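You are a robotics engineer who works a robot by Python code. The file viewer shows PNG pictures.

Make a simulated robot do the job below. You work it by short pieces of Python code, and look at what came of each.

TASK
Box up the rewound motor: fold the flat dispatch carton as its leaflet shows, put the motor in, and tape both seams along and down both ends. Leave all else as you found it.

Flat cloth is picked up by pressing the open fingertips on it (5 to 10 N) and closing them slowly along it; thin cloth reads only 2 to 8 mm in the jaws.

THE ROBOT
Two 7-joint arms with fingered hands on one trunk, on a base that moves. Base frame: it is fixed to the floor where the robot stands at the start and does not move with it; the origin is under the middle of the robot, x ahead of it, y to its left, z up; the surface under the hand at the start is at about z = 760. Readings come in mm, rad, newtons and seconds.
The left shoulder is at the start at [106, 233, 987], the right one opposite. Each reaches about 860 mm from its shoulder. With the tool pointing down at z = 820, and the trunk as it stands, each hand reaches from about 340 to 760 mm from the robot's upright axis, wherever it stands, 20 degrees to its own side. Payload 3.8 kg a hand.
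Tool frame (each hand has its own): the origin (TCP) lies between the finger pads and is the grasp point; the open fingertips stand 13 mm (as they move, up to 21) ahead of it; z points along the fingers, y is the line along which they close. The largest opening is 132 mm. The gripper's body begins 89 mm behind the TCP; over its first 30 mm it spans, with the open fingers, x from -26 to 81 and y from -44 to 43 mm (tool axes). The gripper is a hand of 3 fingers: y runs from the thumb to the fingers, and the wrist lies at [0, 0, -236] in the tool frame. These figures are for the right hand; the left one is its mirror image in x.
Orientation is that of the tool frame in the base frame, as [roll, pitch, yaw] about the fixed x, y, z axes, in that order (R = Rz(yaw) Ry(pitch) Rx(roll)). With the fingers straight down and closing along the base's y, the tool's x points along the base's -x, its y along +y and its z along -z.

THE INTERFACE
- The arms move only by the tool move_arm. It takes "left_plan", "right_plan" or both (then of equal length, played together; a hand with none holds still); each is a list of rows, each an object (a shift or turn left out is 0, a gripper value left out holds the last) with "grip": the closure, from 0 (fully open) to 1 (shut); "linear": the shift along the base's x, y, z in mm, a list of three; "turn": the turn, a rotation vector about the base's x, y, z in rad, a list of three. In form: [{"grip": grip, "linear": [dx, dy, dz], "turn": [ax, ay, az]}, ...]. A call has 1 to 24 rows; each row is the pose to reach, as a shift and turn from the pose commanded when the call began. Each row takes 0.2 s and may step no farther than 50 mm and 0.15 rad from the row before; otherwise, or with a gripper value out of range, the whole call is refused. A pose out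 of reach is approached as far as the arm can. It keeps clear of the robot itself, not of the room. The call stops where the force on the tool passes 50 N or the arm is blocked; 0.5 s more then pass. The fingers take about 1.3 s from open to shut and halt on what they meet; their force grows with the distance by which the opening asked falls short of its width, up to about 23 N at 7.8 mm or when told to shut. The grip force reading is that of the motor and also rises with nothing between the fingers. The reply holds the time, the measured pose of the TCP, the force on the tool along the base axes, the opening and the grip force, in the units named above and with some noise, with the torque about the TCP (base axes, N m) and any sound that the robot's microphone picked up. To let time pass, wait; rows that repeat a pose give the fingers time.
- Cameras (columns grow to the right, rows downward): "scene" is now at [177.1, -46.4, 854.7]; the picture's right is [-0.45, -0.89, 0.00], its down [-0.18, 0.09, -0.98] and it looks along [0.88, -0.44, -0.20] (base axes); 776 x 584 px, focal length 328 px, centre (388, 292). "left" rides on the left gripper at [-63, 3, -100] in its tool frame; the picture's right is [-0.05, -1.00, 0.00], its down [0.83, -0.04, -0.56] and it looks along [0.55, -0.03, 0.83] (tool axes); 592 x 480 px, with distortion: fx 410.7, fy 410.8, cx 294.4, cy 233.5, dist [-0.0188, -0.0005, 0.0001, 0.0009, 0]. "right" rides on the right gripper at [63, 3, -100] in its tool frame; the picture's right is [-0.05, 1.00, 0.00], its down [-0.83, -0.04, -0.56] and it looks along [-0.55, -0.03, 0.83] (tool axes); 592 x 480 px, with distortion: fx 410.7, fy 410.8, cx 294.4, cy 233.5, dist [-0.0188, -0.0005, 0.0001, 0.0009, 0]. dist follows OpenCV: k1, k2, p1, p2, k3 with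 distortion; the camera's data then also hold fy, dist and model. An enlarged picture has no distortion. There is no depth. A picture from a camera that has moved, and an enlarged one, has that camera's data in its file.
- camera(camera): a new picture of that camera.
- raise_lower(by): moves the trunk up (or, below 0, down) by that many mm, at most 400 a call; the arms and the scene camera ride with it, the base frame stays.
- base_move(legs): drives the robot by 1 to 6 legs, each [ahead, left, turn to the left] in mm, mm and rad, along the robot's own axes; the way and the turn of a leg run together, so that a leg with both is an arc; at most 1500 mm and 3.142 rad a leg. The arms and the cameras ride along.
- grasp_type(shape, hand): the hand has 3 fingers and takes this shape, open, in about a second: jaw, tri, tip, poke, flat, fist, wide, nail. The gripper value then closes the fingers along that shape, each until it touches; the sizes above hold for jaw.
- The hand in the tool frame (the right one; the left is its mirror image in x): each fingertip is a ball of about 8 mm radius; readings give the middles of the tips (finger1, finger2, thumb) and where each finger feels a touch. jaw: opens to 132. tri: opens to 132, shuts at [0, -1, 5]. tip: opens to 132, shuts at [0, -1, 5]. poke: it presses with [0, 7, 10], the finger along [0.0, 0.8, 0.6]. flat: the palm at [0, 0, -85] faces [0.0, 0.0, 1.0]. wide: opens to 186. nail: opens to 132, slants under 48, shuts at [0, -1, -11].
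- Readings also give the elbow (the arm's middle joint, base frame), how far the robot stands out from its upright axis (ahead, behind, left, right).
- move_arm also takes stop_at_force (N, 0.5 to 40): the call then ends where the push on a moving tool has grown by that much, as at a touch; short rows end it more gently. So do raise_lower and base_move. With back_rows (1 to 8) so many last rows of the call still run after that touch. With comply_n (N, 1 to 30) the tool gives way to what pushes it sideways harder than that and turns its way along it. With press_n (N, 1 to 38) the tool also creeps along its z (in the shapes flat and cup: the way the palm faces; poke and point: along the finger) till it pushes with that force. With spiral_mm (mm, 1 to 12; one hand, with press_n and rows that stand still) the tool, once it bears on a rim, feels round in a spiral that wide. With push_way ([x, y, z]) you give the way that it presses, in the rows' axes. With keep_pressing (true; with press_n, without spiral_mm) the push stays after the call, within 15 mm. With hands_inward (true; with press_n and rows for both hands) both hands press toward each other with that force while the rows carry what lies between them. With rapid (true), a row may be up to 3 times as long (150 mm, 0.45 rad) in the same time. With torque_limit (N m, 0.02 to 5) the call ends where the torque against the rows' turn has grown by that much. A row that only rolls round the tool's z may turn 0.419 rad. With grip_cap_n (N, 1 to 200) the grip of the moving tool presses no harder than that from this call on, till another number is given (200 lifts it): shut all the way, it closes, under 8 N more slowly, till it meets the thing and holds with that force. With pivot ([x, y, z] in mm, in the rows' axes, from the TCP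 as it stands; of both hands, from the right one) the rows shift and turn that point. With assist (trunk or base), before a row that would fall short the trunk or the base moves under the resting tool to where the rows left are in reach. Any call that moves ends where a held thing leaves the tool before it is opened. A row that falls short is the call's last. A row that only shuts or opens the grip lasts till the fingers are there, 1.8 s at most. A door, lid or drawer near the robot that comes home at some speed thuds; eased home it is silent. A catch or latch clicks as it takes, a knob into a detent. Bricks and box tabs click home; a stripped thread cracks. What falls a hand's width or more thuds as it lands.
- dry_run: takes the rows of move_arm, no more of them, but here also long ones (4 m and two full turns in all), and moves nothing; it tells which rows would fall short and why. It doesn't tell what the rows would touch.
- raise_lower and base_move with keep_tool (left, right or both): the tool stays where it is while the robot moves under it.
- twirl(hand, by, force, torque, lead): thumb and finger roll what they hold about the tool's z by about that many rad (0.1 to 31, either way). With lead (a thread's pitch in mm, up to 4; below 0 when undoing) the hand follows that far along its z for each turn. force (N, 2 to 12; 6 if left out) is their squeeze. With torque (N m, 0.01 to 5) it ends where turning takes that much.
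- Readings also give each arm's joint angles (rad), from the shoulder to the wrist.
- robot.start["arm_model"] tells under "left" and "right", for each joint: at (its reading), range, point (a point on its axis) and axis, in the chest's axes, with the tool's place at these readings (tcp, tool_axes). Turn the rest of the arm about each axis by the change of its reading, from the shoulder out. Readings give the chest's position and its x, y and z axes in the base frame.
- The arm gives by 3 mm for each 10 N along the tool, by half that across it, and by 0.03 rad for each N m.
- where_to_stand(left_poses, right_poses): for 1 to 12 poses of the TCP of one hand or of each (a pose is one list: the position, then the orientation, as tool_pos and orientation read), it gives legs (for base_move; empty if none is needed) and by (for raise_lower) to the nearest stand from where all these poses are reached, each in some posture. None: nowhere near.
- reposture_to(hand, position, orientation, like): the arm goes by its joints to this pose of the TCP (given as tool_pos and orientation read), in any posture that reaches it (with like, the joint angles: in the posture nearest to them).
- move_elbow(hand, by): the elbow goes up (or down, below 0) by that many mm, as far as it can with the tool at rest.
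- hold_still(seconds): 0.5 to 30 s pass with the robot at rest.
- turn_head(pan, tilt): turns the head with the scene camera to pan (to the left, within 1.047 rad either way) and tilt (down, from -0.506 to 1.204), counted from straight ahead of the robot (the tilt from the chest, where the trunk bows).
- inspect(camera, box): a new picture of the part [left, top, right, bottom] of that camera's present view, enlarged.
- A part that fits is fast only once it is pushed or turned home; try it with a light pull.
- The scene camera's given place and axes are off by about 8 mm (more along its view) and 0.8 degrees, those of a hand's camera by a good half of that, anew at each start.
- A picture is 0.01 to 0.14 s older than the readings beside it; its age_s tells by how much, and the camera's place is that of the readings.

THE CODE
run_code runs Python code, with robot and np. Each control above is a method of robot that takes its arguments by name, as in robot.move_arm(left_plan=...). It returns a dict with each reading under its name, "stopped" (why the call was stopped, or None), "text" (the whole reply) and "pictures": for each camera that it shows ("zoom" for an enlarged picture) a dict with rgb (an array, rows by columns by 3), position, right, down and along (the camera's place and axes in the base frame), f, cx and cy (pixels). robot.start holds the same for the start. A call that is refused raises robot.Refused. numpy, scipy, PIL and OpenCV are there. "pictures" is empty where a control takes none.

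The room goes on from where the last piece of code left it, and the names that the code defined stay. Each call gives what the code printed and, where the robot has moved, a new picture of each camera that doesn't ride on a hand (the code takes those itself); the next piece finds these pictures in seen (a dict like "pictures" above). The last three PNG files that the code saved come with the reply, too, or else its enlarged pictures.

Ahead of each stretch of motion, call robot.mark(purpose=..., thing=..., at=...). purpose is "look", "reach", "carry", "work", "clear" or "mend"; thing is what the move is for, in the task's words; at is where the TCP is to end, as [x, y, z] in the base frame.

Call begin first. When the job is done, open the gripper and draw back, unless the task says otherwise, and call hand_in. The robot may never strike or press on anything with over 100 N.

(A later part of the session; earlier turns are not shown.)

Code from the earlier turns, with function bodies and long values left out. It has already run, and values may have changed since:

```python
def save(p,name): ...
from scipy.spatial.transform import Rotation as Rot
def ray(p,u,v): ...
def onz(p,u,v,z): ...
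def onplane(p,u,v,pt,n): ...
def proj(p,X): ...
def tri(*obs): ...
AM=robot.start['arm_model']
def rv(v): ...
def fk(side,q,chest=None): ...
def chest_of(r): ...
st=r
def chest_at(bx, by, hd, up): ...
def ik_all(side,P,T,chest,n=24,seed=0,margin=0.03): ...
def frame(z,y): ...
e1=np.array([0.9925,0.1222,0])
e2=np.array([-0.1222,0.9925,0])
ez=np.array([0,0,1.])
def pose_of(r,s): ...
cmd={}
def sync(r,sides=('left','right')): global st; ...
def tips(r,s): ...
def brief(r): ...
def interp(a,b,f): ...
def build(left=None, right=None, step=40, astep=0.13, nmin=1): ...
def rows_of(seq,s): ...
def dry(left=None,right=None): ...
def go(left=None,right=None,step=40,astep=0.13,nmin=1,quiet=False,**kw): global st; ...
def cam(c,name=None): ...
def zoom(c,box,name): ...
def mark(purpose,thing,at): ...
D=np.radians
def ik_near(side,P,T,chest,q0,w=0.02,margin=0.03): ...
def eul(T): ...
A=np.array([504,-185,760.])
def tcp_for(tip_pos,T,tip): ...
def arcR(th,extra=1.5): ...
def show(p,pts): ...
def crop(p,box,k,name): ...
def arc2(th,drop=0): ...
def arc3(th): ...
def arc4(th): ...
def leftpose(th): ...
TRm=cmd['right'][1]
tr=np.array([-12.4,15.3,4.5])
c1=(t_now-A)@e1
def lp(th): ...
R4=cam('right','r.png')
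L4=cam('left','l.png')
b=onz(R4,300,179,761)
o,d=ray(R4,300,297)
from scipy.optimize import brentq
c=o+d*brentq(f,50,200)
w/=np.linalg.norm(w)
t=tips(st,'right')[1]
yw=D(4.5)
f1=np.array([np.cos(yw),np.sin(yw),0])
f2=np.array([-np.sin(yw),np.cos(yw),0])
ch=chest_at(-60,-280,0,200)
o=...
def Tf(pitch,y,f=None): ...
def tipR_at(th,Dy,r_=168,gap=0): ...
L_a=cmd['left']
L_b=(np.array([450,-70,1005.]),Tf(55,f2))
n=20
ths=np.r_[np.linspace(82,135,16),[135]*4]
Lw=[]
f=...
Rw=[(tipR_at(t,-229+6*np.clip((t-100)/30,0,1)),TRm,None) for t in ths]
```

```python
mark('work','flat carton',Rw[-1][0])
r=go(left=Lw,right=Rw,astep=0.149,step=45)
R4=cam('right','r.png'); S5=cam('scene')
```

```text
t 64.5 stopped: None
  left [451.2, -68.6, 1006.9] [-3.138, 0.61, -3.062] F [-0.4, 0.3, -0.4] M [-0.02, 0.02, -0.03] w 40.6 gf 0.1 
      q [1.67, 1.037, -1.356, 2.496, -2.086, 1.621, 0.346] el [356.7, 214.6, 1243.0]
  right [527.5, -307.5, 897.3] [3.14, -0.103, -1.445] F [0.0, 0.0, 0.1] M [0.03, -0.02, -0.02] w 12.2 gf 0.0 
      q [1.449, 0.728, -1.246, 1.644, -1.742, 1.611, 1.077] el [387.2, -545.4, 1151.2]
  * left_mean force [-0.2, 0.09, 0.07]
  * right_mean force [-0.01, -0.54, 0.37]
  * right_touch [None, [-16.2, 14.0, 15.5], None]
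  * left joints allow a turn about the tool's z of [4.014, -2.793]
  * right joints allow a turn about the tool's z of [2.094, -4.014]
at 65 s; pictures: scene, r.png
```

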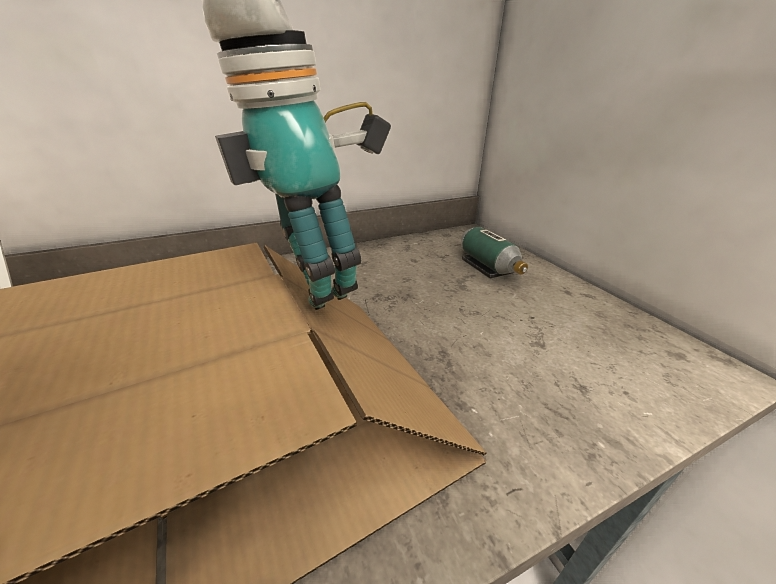

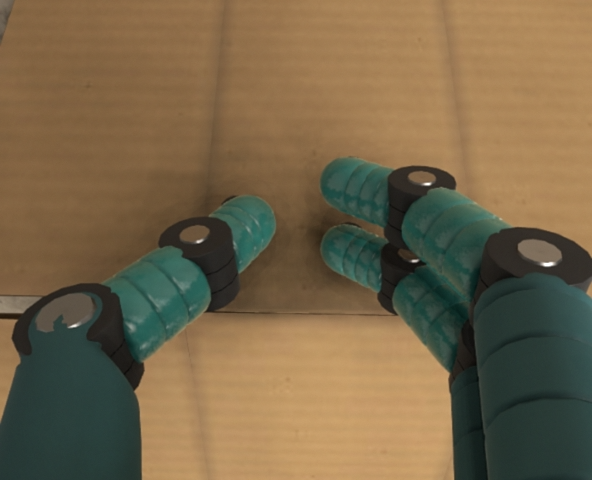

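```python
Dn=onz(S5,485,461,763.5); print('D',Dn,(Dn-A)@e1,(Dn-A)@e2)
An=onz(S5,157,517,763.5); print('A hinge',An)
t_now=tips(st,'right')[1]; print(t_now)
print('theta by height',180-np.degrees(np.arcsin((t_now[2]-763.3-12.5*0.69)/168)))
dy=(t_now-Dn)@f2+3.5; dz=t_now[2]-763.3
print('theta',180-np.degrees(np.arctan2(dz,dy))+np.degrees(np.arcsin(13/np.hypot(dy,dz))),np.hypot(dy,dz))
print(np.degrees(np.arctan2(-(An-Dn)[0],(An-Dn)[1])))
```

```text
D [ 375.96 -399.34  763.5 ] -153.27377857038394 -197.0860594322479
A hinge [ 452.88 -133.34  763.5 ]
[ 510.77 -298.02  889.9 ]
theta by height 135.39225374303814
theta 131.30213576067882 157.6406286390835
-16.12793664704154
at 65 s; pictures: none, as the robot has not moved
```

```python
ths=np.linspace(131,84,9)
Rw=[(tipR_at(t,-208,gap=2),TRm,None) for t in ths]
R_a=(Rw[-1][0],TRm); R_b=(np.array([500,-450,1005.]),Tf(65,-f2))
for i in range(13):
    P,T=interp(R_a,R_b,(i+1)/13); P=P.copy(); P[2]=R_a[0][2]+(1005-R_a[0][2])*min(1,(i+1)/4)
    Rw.append((P,interp(R_a,R_b,max(0,i)/12)[1],0.7 if i>3 else None))
dry(right=Rw)
mark('clear','flat carton',Rw[-1][0])
r=go(right=Rw,astep=0.149,step=45); print(r['stands out'])
R4=cam('right','r.png'); L4=cam('left','l.png')
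```

```text
DRY: every row is in reach
right fingertips at the last pose, as now bent (base frame): [[513.0, -464.0, 1006.0], [492.0, -465.0, 995.0], [500.0, -434.0, 1002.0]]
!! right off by 6.4
t 69.3 stopped: None
  left [451.7, -66.0, 1006.5] [-3.135, 0.608, -3.057] F [0.4, -0.3, -0.4] M [0.02, -0.02, 0.04] w 40.6 gf 0.0 
      q [1.67, 1.038, -1.354, 2.496, -2.086, 1.621, 0.347] el [356.5, 216.2, 1245.0]
  right [500.0, -443.6, 1004.7] [-3.14, -0.437, 0.08] F [0.4, -0.9, -0.3] M [0.01, -0.01, 0.02] w 39.4 gf 0.1 
      q [1.374, 1.457, -1.096, 2.286, -1.841, 1.309, -0.433] el [250.5, -714.3, 1234.9]
  * right joints allow a turn about the tool's z of [3.491, -2.618]
  * the right forearm leant on something, up to 25 N 
[468.0, 280.0, 483.0, 579.0]
at 69 s; pictures: scene, r.png, l.png
```

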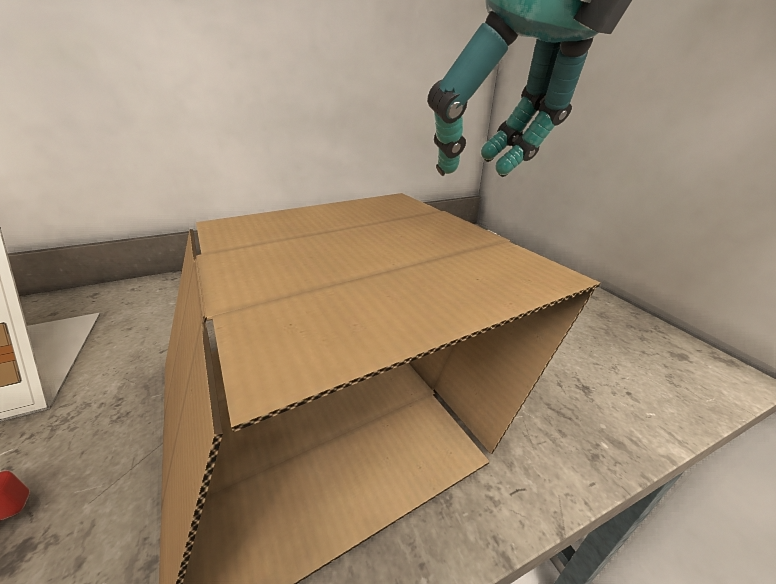

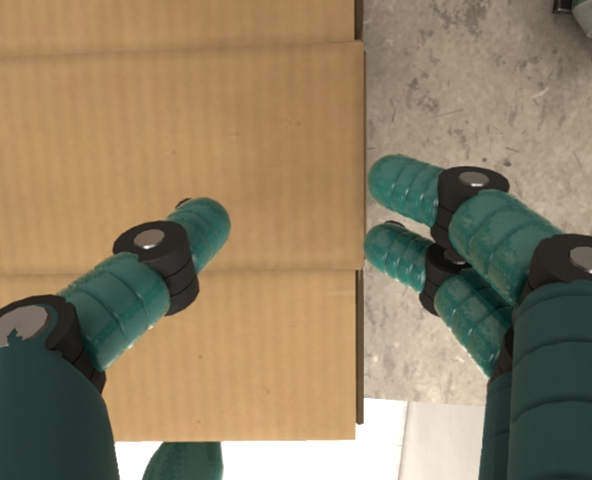

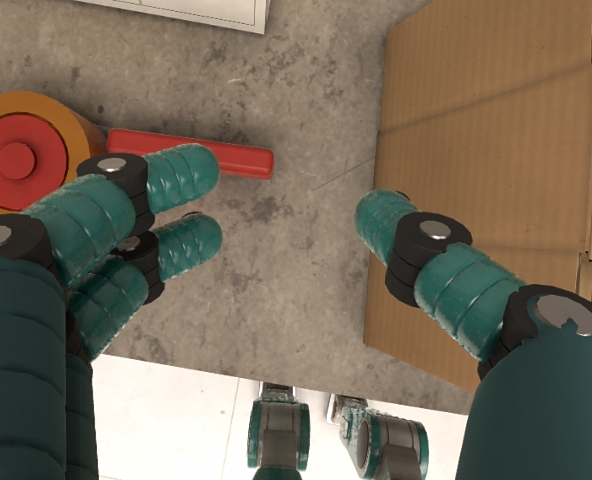

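```python
sync(st)
ch=chest_of(st); P,T=cmd['right']
for q,e in [a for a in sorted(ik_all('right',P,T,ch,n=25),key=lambda a:a[1][2]) if a[0][5]>0 and a[0][0]>-0.3]: print(q,e.round())
```

```text
[ 0.78  0.9  -0.22  2.26 -2.12  1.98 -0.71] [ 277. -657. 1040.]
[ 0.88  1.13 -0.42  2.27 -1.99  1.74 -0.59] [ 268. -694. 1105.]
[ 1.07  1.33 -0.71  2.28 -1.89  1.51 -0.49] [ 259. -712. 1174.]
[ 1.11  1.36 -0.77  2.28 -1.88  1.47 -0.48] [ 258. -713. 1185.]
at 69 s; pictures: none, as the robot has not moved
```

```python
mark('mend','right elbow clear of the wall',cmd['right'][0])
r=robot.move_elbow(hand='right',by=-170); sync(r); brief(r); print(r['stands out'])
S6=cam('scene','s6.png')
mark('look','right wall',cmd['right'][0])
r=robot.turn_head(pan=-1.0,tilt=-0.1)
```

```text
t 70.4 stopped: stopped (right hand): the arm was blocked; the commanded pose is now the measured one
  left [449.3, -67.5, 1008.8] [-3.138, 0.611, -3.061] F [-0.3, 0.0, -0.7] M [0.04, -0.01, -0.01] w 40.6 gf 0.0 
      q [1.674, 1.038, -1.353, 2.498, -2.082, 1.625, 0.347] el [356.7, 216.1, 1247.2]
  right [498.5, -447.6, 1005.8] [3.141, -0.438, 0.07] F [-0.5, 0.0, 0.0] M [-0.02, 0.0, -0.01] w 39.5 gf 0.0 
      q [1.171, 1.395, -0.843, 2.278, -1.868, 1.428, -0.468] el [250.5, -717.0, 1197.6]
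  * right hand out of reach, approached as far as the arm can row 1
  * the right forearm leant on something, up to 32 N 
  * stops so far 1
  * stopped (right hand) the arm was blocked; the commanded pose is now the measured one
[466.0, 280.0, 482.0, 578.0]
at 72 s; pictures: scene, s6.png
```

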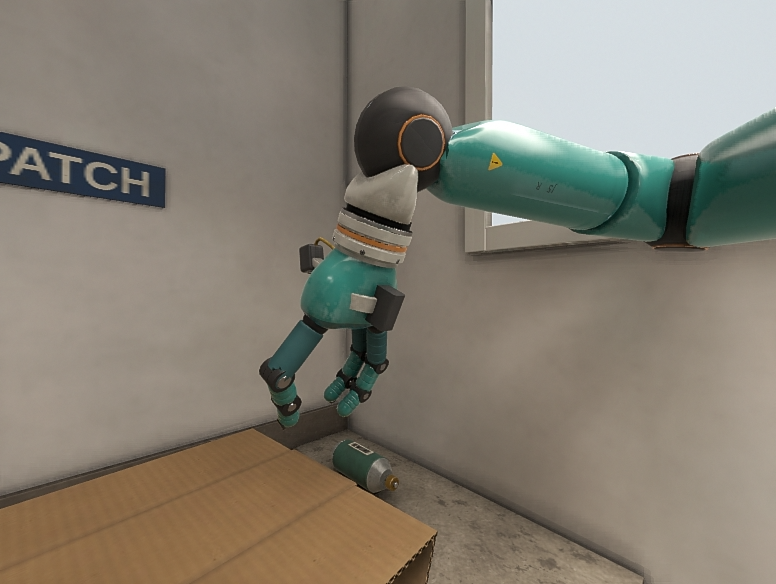

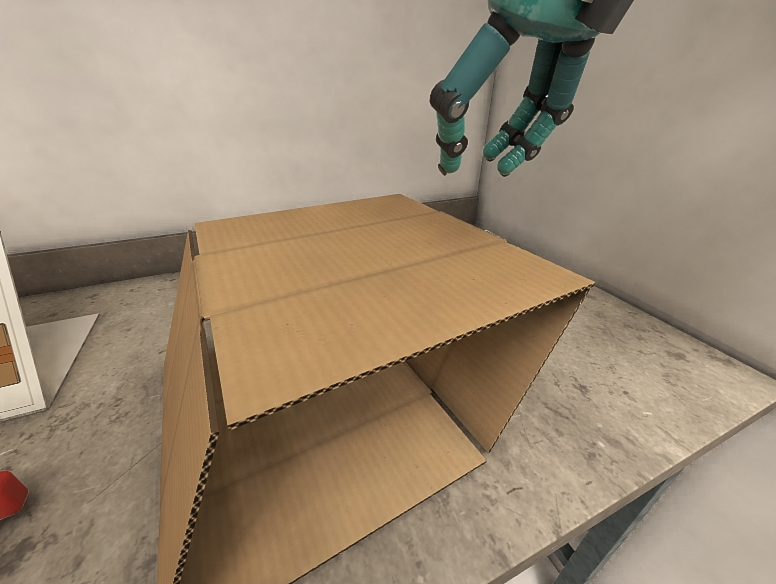

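```python
S7=seen['scene']
for u,v in ((466,252),(640,237),(492,222),(467,0)): print(onplane(S7,u,v,[250,-781,0],[0.035,1,0]))
mark('mend','right elbow clear of the window frame',cmd['right'][0]+np.array([-125,50,0]))
r=robot.base_move(legs=[[-125,50,0]]); sync(r); brief(r); print(r['robot x, y, heading'],r['stands out'])
r=robot.turn_head(pan=-0.25,tilt=0.5)
```

```text
[ 549.1  -791.47 1181.89]
[ 297.83 -782.67 1178.5 ]
[ 498.3  -789.69 1228.07]
[ 547.33 -791.41 1634.48]
t 73.7 stopped: None
  left [329.3, -19.4, 1006.4] [-3.139, 0.608, -3.062] F [0.7, 0.4, 1.2] M [0.02, -0.02, 0.04] w 40.6 gf 0.1 
      q [1.67, 1.038, -1.356, 2.496, -2.086, 1.621, 0.346] el [236.0, 263.6, 1243.2]
  right [375.0, -399.9, 1005.9] [-3.141, -0.44, 0.067] F [-0.4, -0.4, 0.9] M [-0.01, 0.05, 0.01] w 39.5 gf 0.1 
      q [1.175, 1.396, -0.843, 2.276, -1.866, 1.428, -0.469] el [129.2, -664.9, 1197.6]
  * the right forearm leant on something, up to 16 N 
  * stops so far 1
[-65.9, -146.6, -0.005] [467.0, 280.0, 480.0, 581.0]
at 75 s; pictures: scene
```

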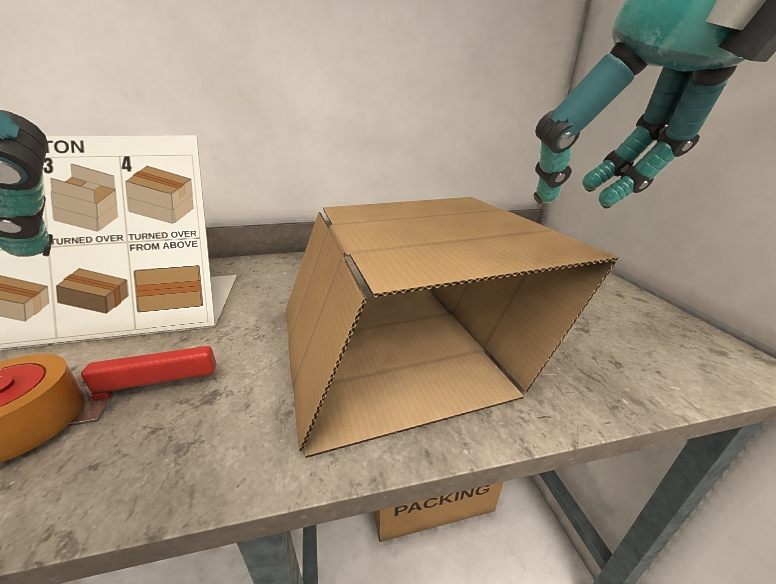

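```python
S8=seen['scene']
za=zoom('scene',[270,230,450,480],'z1.png'); zb=zoom('scene',[470,220,650,420],'z2.png')
R5=cam('right','r.png')
An=onz(S8,306,455,762); Dn=onz(S8,523,397,762); print(An,Dn,np.linalg.norm(An-Dn),np.degrees(np.arctan2(-(An-Dn)[0],(An-Dn)[1])))
Af=onz(S8,287,317,764); print('A far',Af, np.degrees(np.arctan2((Af-An)[1],(Af-An)[0])))
```

```text
[ 361.91 -147.35  762.  ] [ 374.52 -399.29  762.  ] 252.24807271302458 2.867233469908586
A far [ 620.8 -126.7  764. ] 4.560676814798775
at 75 s; pictures: z1.png, z2.png, r.png
```

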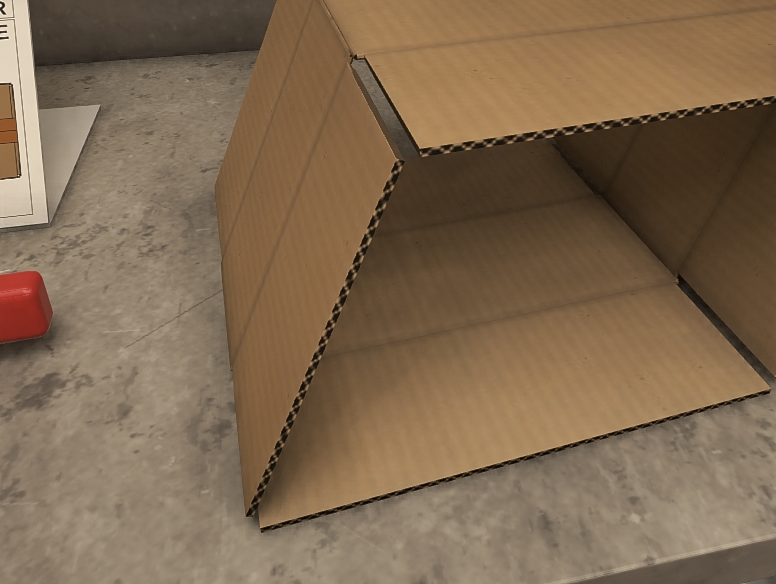

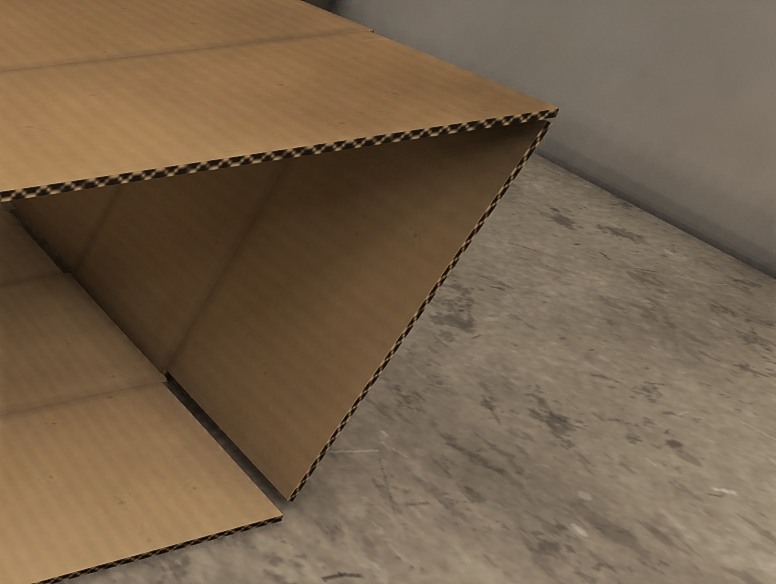

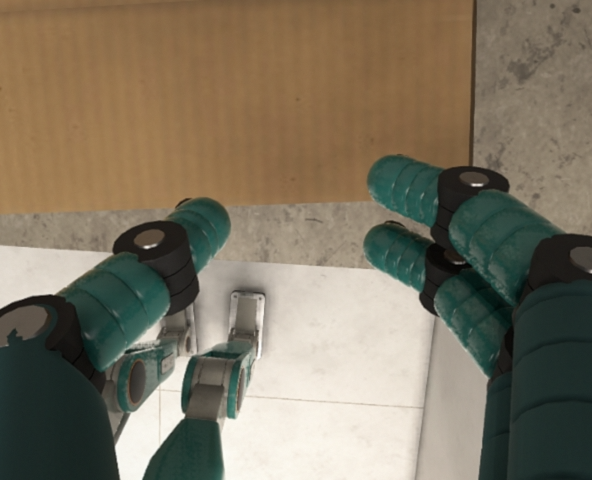

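```python
An=onz(za,261,529,762); Dn=onz(zb,282,518,762); yw=np.arctan2(-(An-Dn)[0],(An-Dn)[1]); print(An,Dn,np.degrees(yw))
yw=D(3.0); f1=np.array([np.cos(yw),np.sin(yw),0]); f2=np.array([-np.sin(yw),np.cos(yw),0])
pl=(An+Dn)/2
Ll=onplane(za,251,513,pl,f1); Lu=onplane(za,400,163,pl,f1); Rl=onplane(zb,291,499,pl,f1); Ru=onplane(zb,546,123,pl,f1)
Tl=onplane(za,421,153,pl,f1); Tr=onplane(zb,557,112,pl,f1)
print(Ll,Lu,np.linalg.norm(Lu-Ll),np.degrees(np.arctan2((Lu-Ll)[2],-(Lu-Ll)@f2)))
print(Rl,Ru,np.linalg.norm(Ru-Rl),np.degrees(np.arctan2((Ru-Rl)[2],-(Ru-Rl)@f2)))
print(Tl,Tr,np.linalg.norm(Tl-Tr))
print(onz(R5,470,190,922),onz(R5,10,213,922))
```

```text
[ 360.39 -146.95  762.  ] [ 373.77 -399.68  762.  ] 3.0317138461662605
[ 360.32 -144.27  773.41] [ 363.9  -212.59  927.99] 169.04212977373373 66.1266067600092
[ 373.8  -401.55  772.01] [ 377.26 -467.45  927.06] 168.50574270997632 66.94387097393766
[ 364.29 -220.    930.62] [ 377.43 -470.74  930.69] 251.083909966852
[ 384.06 -482.34  922.  ] [ 367.26 -253.13  922.  ]
at 75 s; pictures: none, as the robot has not moved
```

```python
th=D(66.5); u_=-np.cos(th)*f2+np.sin(th)*ez; n_=np.sin(th)*f2+np.cos(th)*ez
mL=(Ll+Lu)/2; mR=(Rl+Ru)/2
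pp=D(15); zt=f1*np.cos(pp)-u_*np.sin(pp)
TLp=frame(zt,n_); TRp=frame(zt,-n_)
def worst_elbow(P,T,side='right'):
    c,Ax=chest_of(st); S=c+Ax@np.array([20,-240 if side=='right' else 240,10.]); Wp=P-T[:,2]*236
    d=np.linalg.norm(Wp-S); a=(d*d+324**2-299**2)/(2*d); h=np.sqrt(max(0,324**2-a*a)); k=(Wp-S)/d
    return round(float(S[1]+a*k[1]-h*np.sqrt(1-k[1]**2)))
preL=mL-f1*32+u_*8; preR=mR-f1*32+u_*8
Lw=[(np.array([322,-120,930.]),interp(cmd['left'],(preL,TLp),0.55)[1],0.6),(preL,TLp,0.6)]
Rw=[(np.array([325,-425,945.]),interp(cmd['right'],(preR,TRp),0.5)[1],0.6),(preR,TRp,0.6)]
def drygo(left=None,right=None,step=40,astep=0.13):
    out=build(left,right,step,astep); n=len(next(iter(out.values()))); k=int(np.ceil(n/24))
    kw={s+'_plan':rows_of(out[s][::-1][::k][::-1],s) for s in out}
    d=robot.dry_run(**kw); print('DRY',n,'rows:',d['text'])
    if 'right' in out: print('worst right elbow y',min(worst_elbow(P,T) for P,T,g in out['right']))
    return d
drygo(Lw+[(mL+f1*20,TLp,None)],Rw+[(mR+f1*20,TRp,None)])
```

```text
DRY 10 rows: left hand would fall short: row 3, 4, 5, 6, 7, 8, 9, 10 (row 3: the arm would meet the robot's body; short by 23.0 mm and 0.087 rad; another posture of the arm reaches the last pose; with assist the robot looks for a place from which the rows are in reach)
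right hand would fall short: row 3, 4, 5, 6, 7 (row 3: joint 4 at its end (1 is at the shoulder); short by 16.0 mm and 0.087 rad; another posture of the arm reaches the last pose; with assist the robot looks for a place from which the rows are in reach)
left fingertips at the last pose, as now bent (base frame): [[387.0, -154.0, 872.0], [381.0, -145.0, 851.0], [386.0, -202.0, 839.0]]
right fingertips at the last pose, as now bent (base frame): [[406.0, -462.0, 848.0], [399.0, -453.0, 827.0], [399.0, -406.0, 860.0]]
worst right elbow y -707
at 75 s; pictures: scene
```

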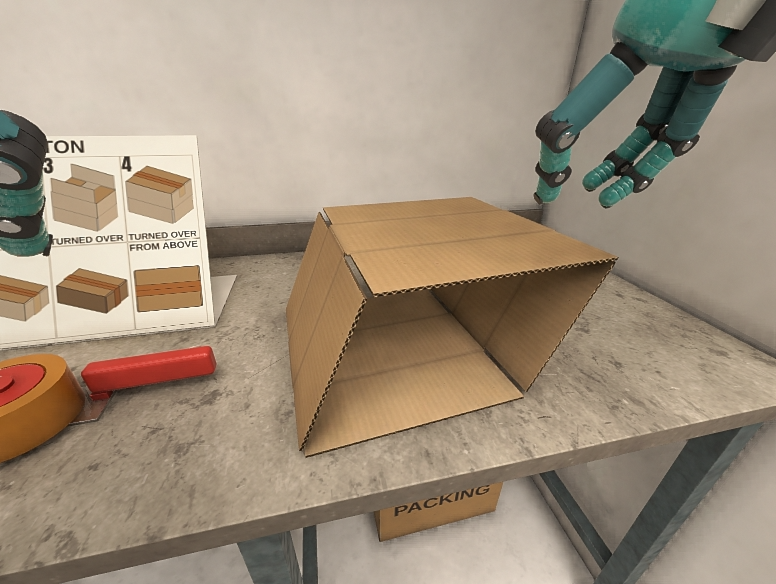

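```python
import re
def short(d):
    t=d['text'].split('\n'); return ' | '.join(x[:170] for x in t if 'fingertips' not in x)
def dry2(left=None,right=None,step=40,astep=0.13):
    out=build(left,right,step,astep); n=len(next(iter(out.values()))); k=int(np.ceil(n/24))
    kw={s+'_plan':rows_of(out[s][::-1][::k][::-1],s) for s in out}
    return robot.dry_run(**kw)
for dx,dy in ((-60,0),(-100,0),(-60,-70),(-100,-70),(-140,0),(-140,-70),(-100,-120)):
    o=np.array([dx,dy,0.])
    Lw=[(preL-o,TLp,0.6),(mL+f1*20-o,TLp,None)]
    Rw=[(preR-o,TRp,0.6),(mR+f1*20-o,TRp,None)]
    print(dx,dy,short(dry2(Lw,Rw)))
```

```text
-60 0 left hand would fall short: row 4, 5, 6, 7, 8, 9, 10 (row 4: the arm would meet the robot's body; short by 26.0 mm and 0.087 rad; another posture of the arm reaches the l
-100 0 every row is in reach
-60 -70 right hand would fall short: row 5, 6, 7, 8, 9, 10 (row 5: joint 5 at its end (1 is at the shoulder); short by 7.0 mm and 0.035 rad; another posture of the arm reaches th
-100 -70 right hand would fall short: row 5, 6, 7, 8, 9, 10 (row 5: joint 5 at its end (1 is at the shoulder); short by 5.0 mm and 0.035 rad; another posture of the arm reaches th
-140 0 every row is in reach
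-140 -70 right hand would fall short: row 6, 7, 8, 9, 10 (row 6: joint 5 at its end (1 is at the shoulder); short by 21.0 mm and 0.105 rad; another posture of the arm reaches the 
-100 -120 right hand would fall short: row 5, 6, 7, 8, 9, 10 (row 5: joint 5 at its end (1 is at the shoulder); short by 11.0 mm and 0.052 rad; another posture of the arm reaches t
at 75 s; pictures: scene
```

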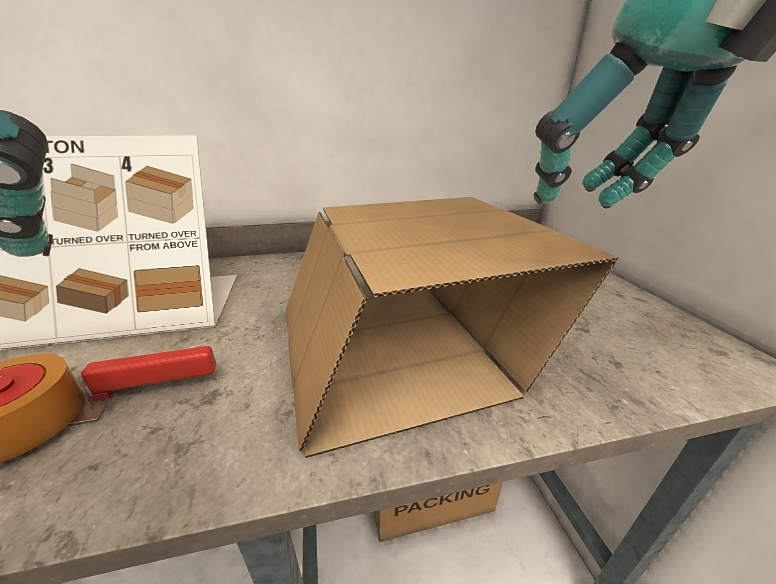

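```python
pp=D(7); zt=f1*np.cos(pp)-u_*np.sin(pp)
TLp=frame(zt,n_); TRp=frame(zt,-n_)
gL=mL+f1*20; gR=mR+f1*20; gM=(gL+gR)/2; half=np.linalg.norm(gL-gR)/2
def carry(phi,thv,M,yaw=0.0):
    # tube turned by phi about f2, shear angle thv, middle of the two pinches at M
    Rr=rv(ez*D(yaw))@rv(f2*D(phi)); Rs=rv(-f1*D(thv-66.5))
    return (M+Rr@f2*half,Rr@Rs@TLp,None),(M-Rr@f2*half,Rr@Rs@TRp,None)
def zneed(phi): return 760+253*np.sin(D(phi))+89*np.cos(D(phi))
def standup(o,Mend):
    Lw=[];Rw=[]
    for k in range(1,17):
        f=k/16; phi=90*max(0,(k-1)/15); M=gM-o+(Mend-(gM-o))*f; M[2]=max(zneed(phi)+35,1055*(k>11))
        a,b=carry(phi,66.5+23.5*f,M,-3*f); Lw.append(a); Rw.append(b)
    return Lw,Rw
for dx,dy in ((-100,0),(-120,0),(-120,-30)):
    o=np.array([dx,dy,0.])
    Lw=[(preL-o,TLp,0.6),(gL-o,TLp,None)]; Rw=[(preR-o,TRp,0.6),(gR-o,TRp,None)]
    print(dx,dy,short(dry2(Lw,Rw)))
    a,b=standup(o,np.array([500,-172,1055.]))
    print('   +standup',short(dry2(Lw+a,Rw+b,step=50,astep=0.2)))
    print('   elbow',min(worst_elbow(P,T) for P,T,g in Rw+b)+dy)
```

```text
-100 0 every row is in reach
   +standup right hand would fall short: row 11, 12, 13, 14, 15, 16, 17, 18, 19, 20, 21, 22, 23, 24 (row 11: the arm would meet the robot's body; short by 5.0 mm and 0.017 rad; anoth
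   elbow -659
-120 0 every row is in reach
   +standup right hand would fall short: row 11, 12, 13, 14, 15, 16, 17, 18, 19, 20, 21, 22, 23, 24 (row 11: the arm would meet the robot's body; short by 6.0 mm and 0.035 rad; anoth
   elbow -653
-120 -30 every row is in reach
   +standup right hand would fall short: row 11, 12, 13, 14, 15, 16, 17, 18, 19, 20, 21, 22, 23, 24 (row 11: the arm would meet the robot's body; short by 20.0 mm and 0.087 rad; anot
   elbow -671
at 75 s; pictures: scene
```

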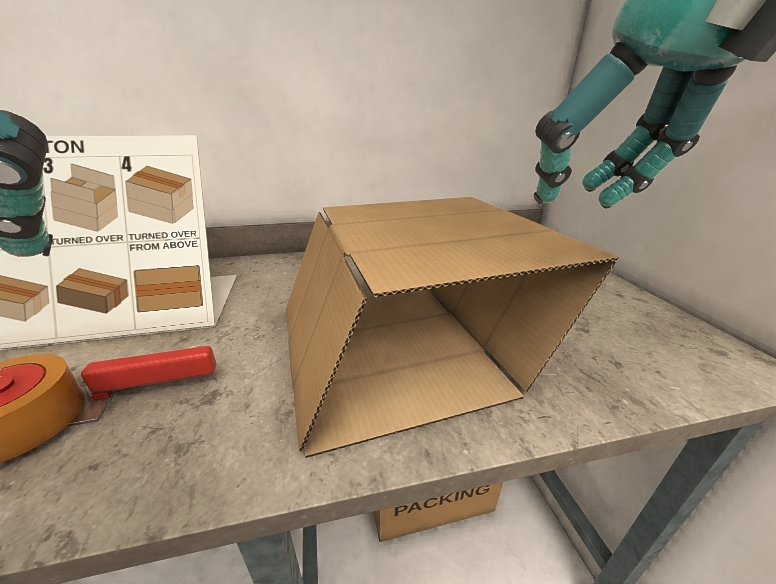

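```python
def follow(side,seq,chest,q0,verbose=3,k_lim=0.0):
    rg=np.array(AM[side]['range']); q=np.array(q0,float); out=[]
    for i,w in enumerate(seq):
        P,T=w[0],w[1]
        for it in range(25):
            p,t,pts,ax=fk(side,q,chest)
            e=np.r_[(P-p)/300,Rot.from_matrix(T@t.T).as_rotvec()]
            if np.abs(e).max()<1e-3: break
            J=np.array([np.r_[np.cross(ax[j],p-pts[j])/300,ax[j]] for j in range(7)]).T
            m=np.minimum(q-rg[:,0],rg[:,1]-q); wj=np.clip(m/0.35,0.02,1)
            Jw=J*wj; dq=wj*(Jw.T@np.linalg.solve(Jw@Jw.T+1e-4*np.eye(6),e))
            dq*=min(1,0.2/np.abs(dq).max()); q=np.clip(q+dq,rg[:,0],rg[:,1])
        el=fk(side,q,chest)[2][3]; out.append((q.copy(),el,np.abs(e).max()))
        if verbose and (i%verbose==0 or i==len(seq)-1 or out[-1][2]>0.01): print('   ',side,i,q,el.round(),'ERR' if out[-1][2]>0.01 else '')
    return out
TLp=frame(zt,-n_); TRp=frame(zt,n_)
o=np.array([-110,-20,0.]); ch=chest_of(st)
a,b=standup(o,np.array([500,-172,1055.]))
for side,pre,g,T,seq in (('left',preL,gL,TLp,a),('right',preR,gR,TRp,b)):
    sols=[s for s in sorted(ik_all(side,pre-o,T,ch,n=30),key=lambda a:a[1][2]) if s[0][5]<0 and abs(s[0][4])<1.6 and s[0][0]>-0.8]
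    for q,e in sols: print(side,q,e.round())
    q0=sols[len(sols)//2][0]; print('from',q0)
    follow(side,[(g-o,T)]+seq,ch,q0)
```

```text
left [ 0.28 -0.12 -0.73  1.57 -1.33 -0.95 -0.7 ] [  2.  30. 865.]
left [ 0.21 -0.21 -0.64  1.57 -1.41 -0.84 -0.73] [-19.   8. 867.]
left [ 0.21 -0.21 -0.64  1.56 -1.41 -0.84 -0.73] [-19.   8. 867.]
left [ 0.15 -0.28 -0.57  1.56 -1.49 -0.74 -0.74] [-36. -12. 872.]
left [ 0.15 -0.29 -0.57  1.56 -1.5  -0.74 -0.75] [-37. -13. 873.]
left [ 0.48  0.06 -0.96  1.58 -1.11 -1.23 -0.59] [ 66.  77. 875.]
left [ 0.12 -0.32 -0.54  1.56 -1.53 -0.7  -0.75] [-43. -22. 875.]
left [ 0.49  0.07 -0.97  1.58 -1.1  -1.25 -0.58] [ 70.  79. 877.]
left [ 0.09 -0.37 -0.5   1.56 -1.59 -0.64 -0.75] [-51. -35. 881.]
left [ 0.55  0.11 -1.04  1.58 -1.04 -1.32 -0.54] [ 88.  88. 884.]
left [ 0.73  0.2  -1.23  1.59 -0.87 -1.5  -0.41] [138. 103. 912.]
left [ 0.79  0.22 -1.3   1.59 -0.81 -1.55 -0.36] [155. 105. 924.]
left [ 0.8   0.22 -1.31  1.59 -0.79 -1.56 -0.35] [158. 105. 926.]
left [ 0.83  0.23 -1.34  1.59 -0.77 -1.58 -0.33] [164. 105. 931.]
from [ 0.49  0.07 -0.97  1.58 -1.1  -1.25 -0.58]
    left 0 [ 0.59  0.06 -0.91  1.42 -1.05 -1.16 -0.51] [101.  73. 891.] 
    left 3 [ 0.63  0.07 -0.71  1.79 -0.65 -1.34 -0.95] [116.  76. 899.] 
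    left 6 [ 0.82 -0.01 -0.43  1.88 -0.31 -1.73 -1.23] [166.  42. 938.] 
    left 9 [ 1.07 -0.25  0.02  1.74 -0.39 -2.01 -1.55] [193. -38. 997.] 
    left 11 [ 1.33 -0.4   0.49  1.56 -0.7  -2.01 -1.8 ] [ 203.  -89. 1061.] ERR
    left 12 [ 1.48 -0.4   0.7   1.45 -0.83 -2.01 -1.86] [ 214.  -96. 1096.] ERR
    left 13 [ 1.63 -0.4   0.94  1.33 -0.97 -2.01 -1.89] [ 220. -103. 1131.] ERR
    left 14 [ 1.75 -0.4   1.16  1.22 -1.11 -2.01 -1.9 ] [ 221. -109. 1159.] ERR
    left 15 [ 1.84 -0.35  1.35  1.08 -1.22 -2.   -1.88] [ 229. -102. 1183.] 
    left 16 [ 1.9  -0.26  1.51  0.9  -1.33 -1.99 -1.81] [ 243.  -81. 1208.] 
right [-0.01  0.23 -0.02  1.91  0.27 -0.28 -1.2 ] [ -78. -463.  862.]
right [-0.    0.32 -0.09  1.91 -0.02 -0.27 -0.84] [ -75. -490.  869.]
right [ 0.    0.38 -0.14  1.91 -0.21 -0.27 -0.6 ] [ -72. -506.  875.]
right [ 0.05  0.6  -0.33  1.91 -0.7  -0.39  0.08] [ -53. -564.  904.]
right [ 0.06  0.61 -0.34  1.91 -0.72 -0.4   0.11] [ -51. -567.  906.]
right [ 0.19  0.86 -0.62  1.92 -0.9  -0.62  0.54] [  -9. -622.  955.]
right [ 1.23  1.09 -2.07  1.93 -0.77 -1.37  1.29] [ 183. -617. 1124.]
from [ 0.05  0.6  -0.33  1.91 -0.7  -0.39  0.08]
    right 0 [ 0.2   0.56 -0.35  1.74 -0.69 -0.36  0.09] [  -4. -550.  900.] 
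    right 3 [ 0.46  0.9  -0.55  2.06 -0.08 -0.9  -0.14] [  70. -621.  984.] 
    right 6 [ 0.83  1.   -0.58  2.11  0.52 -1.32 -0.32] [ 150. -621. 1061.] 
    right 9 [ 1.15  0.93 -0.6   1.91  0.93 -1.63 -0.48] [ 211. -584. 1116.] 
    right 12 [ 1.38  0.82 -0.68  1.57  1.18 -1.83 -0.62] [ 252. -534. 1160.] 
    right 15 [ 1.58  0.69 -0.86  1.15  1.41 -1.92 -0.8 ] [ 276. -477. 1199.] 
    right 16 [ 1.66  0.64 -0.96  0.96  1.5  -1.94 -0.89] [ 282. -452. 1215.]
at 75 s; pictures: none, as the robot has not moved
```

```python
o=np.array([-110,0,0.])
a,b=standup(o,np.array([490,-150,1055.]))
def swivel_family(side,P,T,ch,q0,n=40,dstep=0.08):
    # walk the null space both ways
    rg=np.array(AM[side]['range']); res=[]
    q0=follow(side,[(P,T)],ch,q0,0)[0][0]
    for sg in (1,-1):
        q=q0.copy(); prev=None; lst=[]
        for k in range(n):
            p,t,pts,ax=fk(side,q,ch); J=np.array([np.r_[np.cross(ax[j],p-pts[j])/300,ax[j]] for j in range(7)]).T
            v=np.linalg.svd(J)[2][-1]
            if prev is None: v=v*np.sign(v[2])*sg
            elif v@prev<0: v=-v
            prev=v; q2=q+dstep*v*2
            if (q2<rg[:,0]+0.02).any() or (q2>rg[:,1]-0.02).any(): break
            q,e,er=follow(side,[(P,T)],ch,q2,0)[0]; lst.append((q,e))
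        res=lst[::-1]+res if sg==1 else res+[(q0,fk(side,q0,ch)[2][3])]+lst
    return res
for side,pre,g,T,seq,q0 in (('left',preL,gL,TLp,a,[0.83,0.23,-1.34,1.59,-0.77,-1.58,-0.33]),('right',preR,gR,TRp,b,[0.05,0.6,-0.33,1.91,-0.7,-0.39,0.08])):
    fam=swivel_family(side,pre-o,T,ch,q0)
    for q,e in fam[::2]:
        f=follow(side,[(g-o,T)]+seq,ch,q,0)
        print(side,q,e.round(),'-> end',f[-1][0],f[-1][1].round(),'err',round(max(x[2] for x in f),3),'min y',round(min(x[1][1] for x in f)))
```

```text
left [ 0.14 -0.36 -0.55  1.5  -1.59 -0.71 -0.71] [-38. -36. 881.] -> end [ 1.9  -0.28  1.53  1.02 -1.39 -2.   -1.92] [ 240.  -87. 1204.] err 0.107 min y -109
left [ 0.24 -0.23 -0.67  1.5  -1.43 -0.89 -0.7 ] [-10.  -1. 871.] -> end [ 1.9  -0.28  1.53  1.02 -1.39 -2.   -1.92] [ 240.  -87. 1204.] err 0.107 min y -109
left [ 0.36 -0.11 -0.81  1.51 -1.28 -1.06 -0.65] [ 26.  31. 869.] -> end [ 1.9  -0.28  1.53  1.02 -1.39 -2.   -1.92] [ 240.  -87. 1204.] err 0.107 min y -109
left [ 0.49 -0.   -0.95  1.52 -1.14 -1.23 -0.58] [ 66.  57. 877.] -> end [ 1.9  -0.28  1.53  1.02 -1.39 -2.   -1.92] [ 240.  -87. 1204.] err 0.107 min y -109
left [ 0.63  0.08 -1.1   1.52 -1.   -1.38 -0.49] [107.  75. 894.] -> end [ 1.9  -0.28  1.53  1.02 -1.39 -2.   -1.92] [ 240.  -87. 1204.] err 0.107 min y -109
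left [ 0.77  0.15 -1.26  1.53 -0.85 -1.52 -0.39] [146.  84. 917.] -> end [ 1.61  0.58 -0.84  1.01  1.4  -2.   -0.82] [ 286.  142. 1198.] err 0.0 min y 78
left [ 0.92  0.18 -1.42  1.53 -0.69 -1.64 -0.27] [182.  84. 946.] -> end [ 1.63  0.59 -0.87  1.01  1.44 -1.98 -0.82] [ 285.  144. 1203.] err 0.0 min y 79
left [ 1.06  0.2  -1.57  1.53 -0.52 -1.73 -0.13] [212.  77. 979.] -> end [ 1.65  0.6  -0.93  1.01  1.49 -1.95 -0.82] [ 285.  146. 1209.] err 0.0 min y 73
left [ 1.2   0.18 -1.73  1.53 -0.34 -1.8   0.02] [ 235.   62. 1013.] -> end [ 1.68  0.63 -1.02  1.02  1.57 -1.9  -0.82] [ 283.  149. 1221.] err 0.0 min y 59
left [ 1.34  0.15 -1.87  1.53 -0.15 -1.84  0.18] [ 251.   41. 1046.] -> end [ 1.75  0.66 -1.18  1.02  1.7  -1.82 -0.82] [ 281.  152. 1240.] err 0.0 min y 40
left [ 1.47  0.1  -2.01  1.52  0.04 -1.85  0.34] [ 260.   14. 1078.] -> end [ 1.83  0.69 -1.37  1.02  1.84 -1.74 -0.84] [ 277.  152. 1262.] err 0.0 min y 20
left [ 1.59  0.02 -2.15  1.52  0.23 -1.83  0.5 ] [ 261.  -16. 1108.] -> end [ 1.92  0.7  -1.57  1.02  2.   -1.64 -0.87] [ 273.  148. 1285.] err 0.0 min y -4
left [ 1.71 -0.06 -2.28  1.51  0.42 -1.78  0.66] [ 253.  -49. 1134.] -> end [ 2.02  0.68 -1.8   1.02  2.18 -1.55 -0.93] [ 267.  138. 1310.] err 0.0 min y -35
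left [ 1.82 -0.17 -2.41  1.51  0.6  -1.7   0.8 ] [ 238.  -84. 1155.] -> end [ 2.14  0.64 -2.08  1.02  2.42 -1.44 -1.02] [ 258.  117. 1337.] err 0.0 min y -68
left [ 1.93 -0.3  -2.53  1.5   0.77 -1.59  0.94] [ 214. -120. 1171.] -> end [ 2.3   0.5  -2.52  1.01  2.84 -1.33 -1.22] [ 245.   71. 1366.] err 0.001 min y -103
right [ 0.18 -0.34  0.6   1.91  0.95 -0.76 -2.4 ] [ -28. -297.  869.] -> end [ 1.9  -0.28  1.53  1.02 -1.39 -2.   -1.92] [ 240. -212. 1204.] err 0.011 min y -296
right [ 0.09 -0.2   0.43  1.9   0.94 -0.62 -2.24] [ -50. -338.  858.] -> end [ 1.9  -0.28  1.53  1.02 -1.39 -2.   -1.92] [ 240. -212. 1204.] err 0.011 min y -344
right [ 0.03 -0.06  0.28  1.9   0.88 -0.49 -2.05] [ -66. -381.  854.] -> end [ 1.9  -0.28  1.53  1.02 -1.39 -2.   -1.92] [ 240. -212. 1204.] err 0.011 min y -385
right [ 0.01  0.07  0.17  1.89  0.77 -0.39 -1.83] [ -74. -419.  855.] -> end [ 1.9  -0.28  1.53  1.02 -1.39 -2.   -1.92] [ 240. -212. 1204.] err 0.011 min y -419
right [-0.01  0.17  0.09  1.89  0.62 -0.32 -1.59] [ -78. -448.  859.] -> end [ 1.61  0.57 -0.82  1.01  1.39 -2.01 -0.83] [ 285. -440. 1196.] err 0.001 min y -506
right [-0.01  0.25  0.03  1.89  0.44 -0.28 -1.35] [ -78. -470.  864.] -> end [ 1.61  0.57 -0.82  1.01  1.39 -2.01 -0.83] [ 285. -440. 1196.] err 0.001 min y -506
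right [-0.01  0.31 -0.02  1.89  0.25 -0.25 -1.1 ] [ -78. -489.  869.] -> end [ 1.61  0.57 -0.82  1.01  1.39 -2.01 -0.83] [ 285. -440. 1196.] err 0.001 min y -506
right [-0.01  0.37 -0.07  1.89  0.05 -0.24 -0.86] [ -76. -504.  875.] -> end [ 1.62  0.59 -0.86  1.01  1.42 -1.99 -0.83] [ 285. -441. 1201.] err 0.001 min y -521
right [-0.    0.42 -0.11  1.89 -0.14 -0.25 -0.62] [ -74. -520.  881.] -> end [ 1.63  0.59 -0.88  1.01  1.44 -1.98 -0.83] [ 284. -443. 1203.] err 0.001 min y -565
right [ 0.    0.48 -0.16  1.89 -0.34 -0.26 -0.38] [ -70. -535.  888.] -> end [ 1.64  0.6  -0.91  1.01  1.47 -1.96 -0.83] [ 284. -444. 1207.] err 0.001 min y -599
right [ 0.02  0.54 -0.22  1.9  -0.52 -0.29 -0.13] [ -65. -553.  897.] -> end [ 1.65  0.61 -0.94  1.01  1.5  -1.95 -0.82] [ 284. -445. 1210.] err 0.0 min y -623
right [ 0.04  0.63 -0.29  1.9  -0.69 -0.35  0.11] [ -57. -573.  909.] -> end [ 1.66  0.62 -0.97  1.01  1.52 -1.93 -0.82] [ 283. -446. 1214.] err 0.001 min y -637
right [ 0.07  0.73 -0.39  1.9  -0.83 -0.43  0.33] [ -43. -597.  928.] -> end [ 1.67  0.63 -1.    1.01  1.55 -1.92 -0.82] [ 283. -447. 1218.] err 0.001 min y -646
right [ 0.14  0.86 -0.53  1.9  -0.91 -0.54  0.54] [ -23. -623.  953.] -> end [ 1.69  0.64 -1.03  1.02  1.58 -1.9  -0.82] [ 282. -448. 1222.] err 0.001 min y -652
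right [ 0.24  0.98 -0.71  1.91 -0.95 -0.67  0.7 ] [   3. -644.  982.] -> end [ 1.7   0.65 -1.08  1.02  1.62 -1.87 -0.82] [ 282. -449. 1228.] err 0.001 min y -656
right [ 0.37  1.08 -0.91  1.92 -0.96 -0.8   0.84] [  32. -657. 1012.] -> end [ 1.73  0.66 -1.15  1.02  1.68 -1.84 -0.83] [ 280. -451. 1236.] err 0.001 min y -658
right [ 0.52  1.15 -1.13  1.92 -0.95 -0.92  0.95] [  61. -662. 1039.] -> end [ 1.78  0.68 -1.26  1.02  1.76 -1.79 -0.83] [ 278. -451. 1249.] err 0.001 min y -659
right [ 0.69  1.19 -1.36  1.92 -0.93 -1.02  1.04] [  89. -662. 1064.] -> end [ 1.84  0.69 -1.4   1.02  1.87 -1.72 -0.85] [ 275. -450. 1266.] err 0.001 min y -656
right [ 0.86  1.2  -1.59  1.93 -0.9  -1.12  1.13] [ 116. -656. 1087.] -> end [ 1.92  0.7  -1.57  1.02  2.   -1.64 -0.88] [ 271. -446. 1286.] err 0.001 min y -649
right [ 1.03  1.18 -1.82  1.92 -0.86 -1.22  1.22] [ 143. -645. 1108.] -> end [ 2.01  0.69 -1.76  1.02  2.15 -1.56 -0.92] [ 267. -438. 1306.] err 0.001 min y -638
right [ 1.2   1.14 -2.04  1.92 -0.82 -1.32  1.31] [ 171. -629. 1128.] -> end [ 2.09  0.66 -1.97  1.02  2.32 -1.49 -0.98] [ 261. -425. 1327.] err 0.001 min y -621
right [ 1.35  1.06 -2.26  1.91 -0.75 -1.43  1.42] [ 199. -605. 1146.] -> end [ 2.21  0.6  -2.25  1.01  2.57 -1.39 -1.1 ] [ 253. -400. 1350.] err 0.001 min y -596
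right [ 1.48  0.95 -2.47  1.91 -0.67 -1.53  1.54] [ 228. -573. 1161.] -> end [ 2.28  0.53 -2.46  1.01  2.77 -1.34 -1.19] [ 246. -377. 1363.] err 0.001 min y -561
at 75 s; pictures: none, as the robot has not moved
```

```python
mark('reach','carton short flaps',preR)
r=robot.base_move(legs=[[-110,0,0]]); sync(r); print(r['robot x, y, heading'],r['stands out'],r['stopped'])
ch=chest_of(st)
def jpath(side,q1,n=10):
    q0=np.array(st[side+'_joint angles'])
    for f in np.linspace(0,1,n+1):
        P,T,pts,_=fk(side,q0+(q1-q0)*f,ch); c=P+T@np.array([81 if side=='right' else -81,0,-100])
        print('  ',side,round(f,1),'tcp',P.round(),'z',T[:,2],'cam',c.round(),'el',pts[3].round())
pL=preL-f1*20+ez*5; pR=preR-f1*20+ez*5
qLt=follow('left',[(pL,TLp)],ch,[1.06,0.2,-1.57,1.53,-0.52,-1.73,-0.13])[0][0]
qRt=follow('right',[(pR,TRp)],ch,[0.24,0.98,-0.71,1.91,-0.95,-0.67,0.7])[0][0]
jpath('left',qLt); jpath('right',qRt)
```

```text
[-173.5, -148.9, 0.001] [467.0, 280.0, 480.0, 581.0] None
    left 0 [ 1.04  0.2  -1.58  1.6  -0.54 -1.8  -0.16] [101.  78. 973.] 
    right 0 [ 0.19  1.01 -0.7   1.98 -0.96 -0.7   0.7 ] [-121. -652.  988.] 
   left 0.0 tcp [ 219.  -19. 1006.] z [ 0.57  0.04 -0.82] cam [ 229.  -18. 1135.] el [ 126.  264. 1243.]
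   left 0.1 tcp [167. -99. 954.] z [ 0.27 -0.22 -0.94] cam [ 218.  -74. 1069.] el [ 140.  248. 1218.]
   left 0.2 tcp [ 112. -177.  939.] z [-0.02 -0.48 -0.88] cam [ 196. -129. 1025.] el [ 150.  231. 1190.]
   left 0.3 tcp [  76. -250.  959.] z [-0.22 -0.72 -0.66] cam [ 176. -181. 1002.] el [ 156.  214. 1162.]
   left 0.4 tcp [  74. -310.  996.] z [-0.26 -0.89 -0.37] cam [ 170. -224.  993.] el [ 159.  196. 1132.]
   left 0.5 tcp [ 109. -350. 1030.] z [-0.12 -0.99 -0.08] cam [ 182. -254.  986.] el [ 158.  177. 1103.]
   left 0.6 tcp [ 170. -366. 1044.] z [ 0.16 -0.98  0.13] cam [ 207. -267.  969.] el [ 153.  158. 1074.]
   left 0.7 tcp [ 241. -353. 1028.] z [ 0.49 -0.85  0.2 ] cam [ 232. -262.  938.] el [ 145.  139. 1046.]
   left 0.8 tcp [ 298. -314.  984.] z [ 0.78 -0.6   0.15] cam [ 246. -238.  893.] el [ 133.  119. 1019.]
   left 0.9 tcp [ 324. -254.  923.] z [ 0.96 -0.27  0.03] cam [ 237. -203.  844.] el [118.  99. 995.]
   left 1.0 tcp [ 310. -184.  863.] z [ 0.99  0.1  -0.11] cam [ 200. -163.  800.] el [101.  78. 973.]
   right 0.0 tcp [ 267. -400. 1006.] z [ 0.42  0.03 -0.9 ] cam [ 298. -398. 1131.] el [  19. -666. 1198.]
   right 0.1 tcp [ 256. -348.  976.] z [ 0.34  0.27 -0.9 ] cam [ 298. -384. 1092.] el [  19. -666. 1175.]
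   right 0.2 tcp [ 245. -302.  961.] z [ 0.28  0.49 -0.83] cam [ 295. -373. 1056.] el [  15. -667. 1151.]
   right 0.3 tcp [ 241. -264.  959.] z [ 0.25  0.67 -0.7 ] cam [ 289. -365. 1022.] el [   9. -667. 1127.]
   right 0.4 tcp [ 246. -240.  964.] z [ 0.28  0.8  -0.53] cam [ 283. -361.  989.] el [  -1. -666. 1103.]
   right 0.5 tcp [ 261. -232.  971.] z [ 0.36  0.86 -0.35] cam [ 275. -359.  958.] el [ -14. -666. 1080.]
   right 0.6 tcp [ 283. -242.  973.] z [ 0.5   0.85 -0.2 ] cam [ 267. -361.  927.] el [ -30. -664. 1058.]
   right 0.7 tcp [ 307. -270.  965.] z [ 0.65  0.75 -0.08] cam [ 257. -368.  897.] el [ -49. -662. 1037.]
   right 0.8 tcp [ 327. -315.  944.] z [ 0.81  0.59 -0.03] cam [ 247. -379.  866.] el [ -70. -660. 1019.]
   right 0.9 tcp [ 335. -374.  909.] z [ 0.93  0.36 -0.04] cam [ 233. -396.  834.] el [ -94. -656. 1002.]
   right 1.0 tcp [ 324. -440.  862.] z [ 0.99  0.1  -0.11] cam [ 213. -419.  799.] el [-121. -652.  988.]
at 77 s; pictures: scene
```

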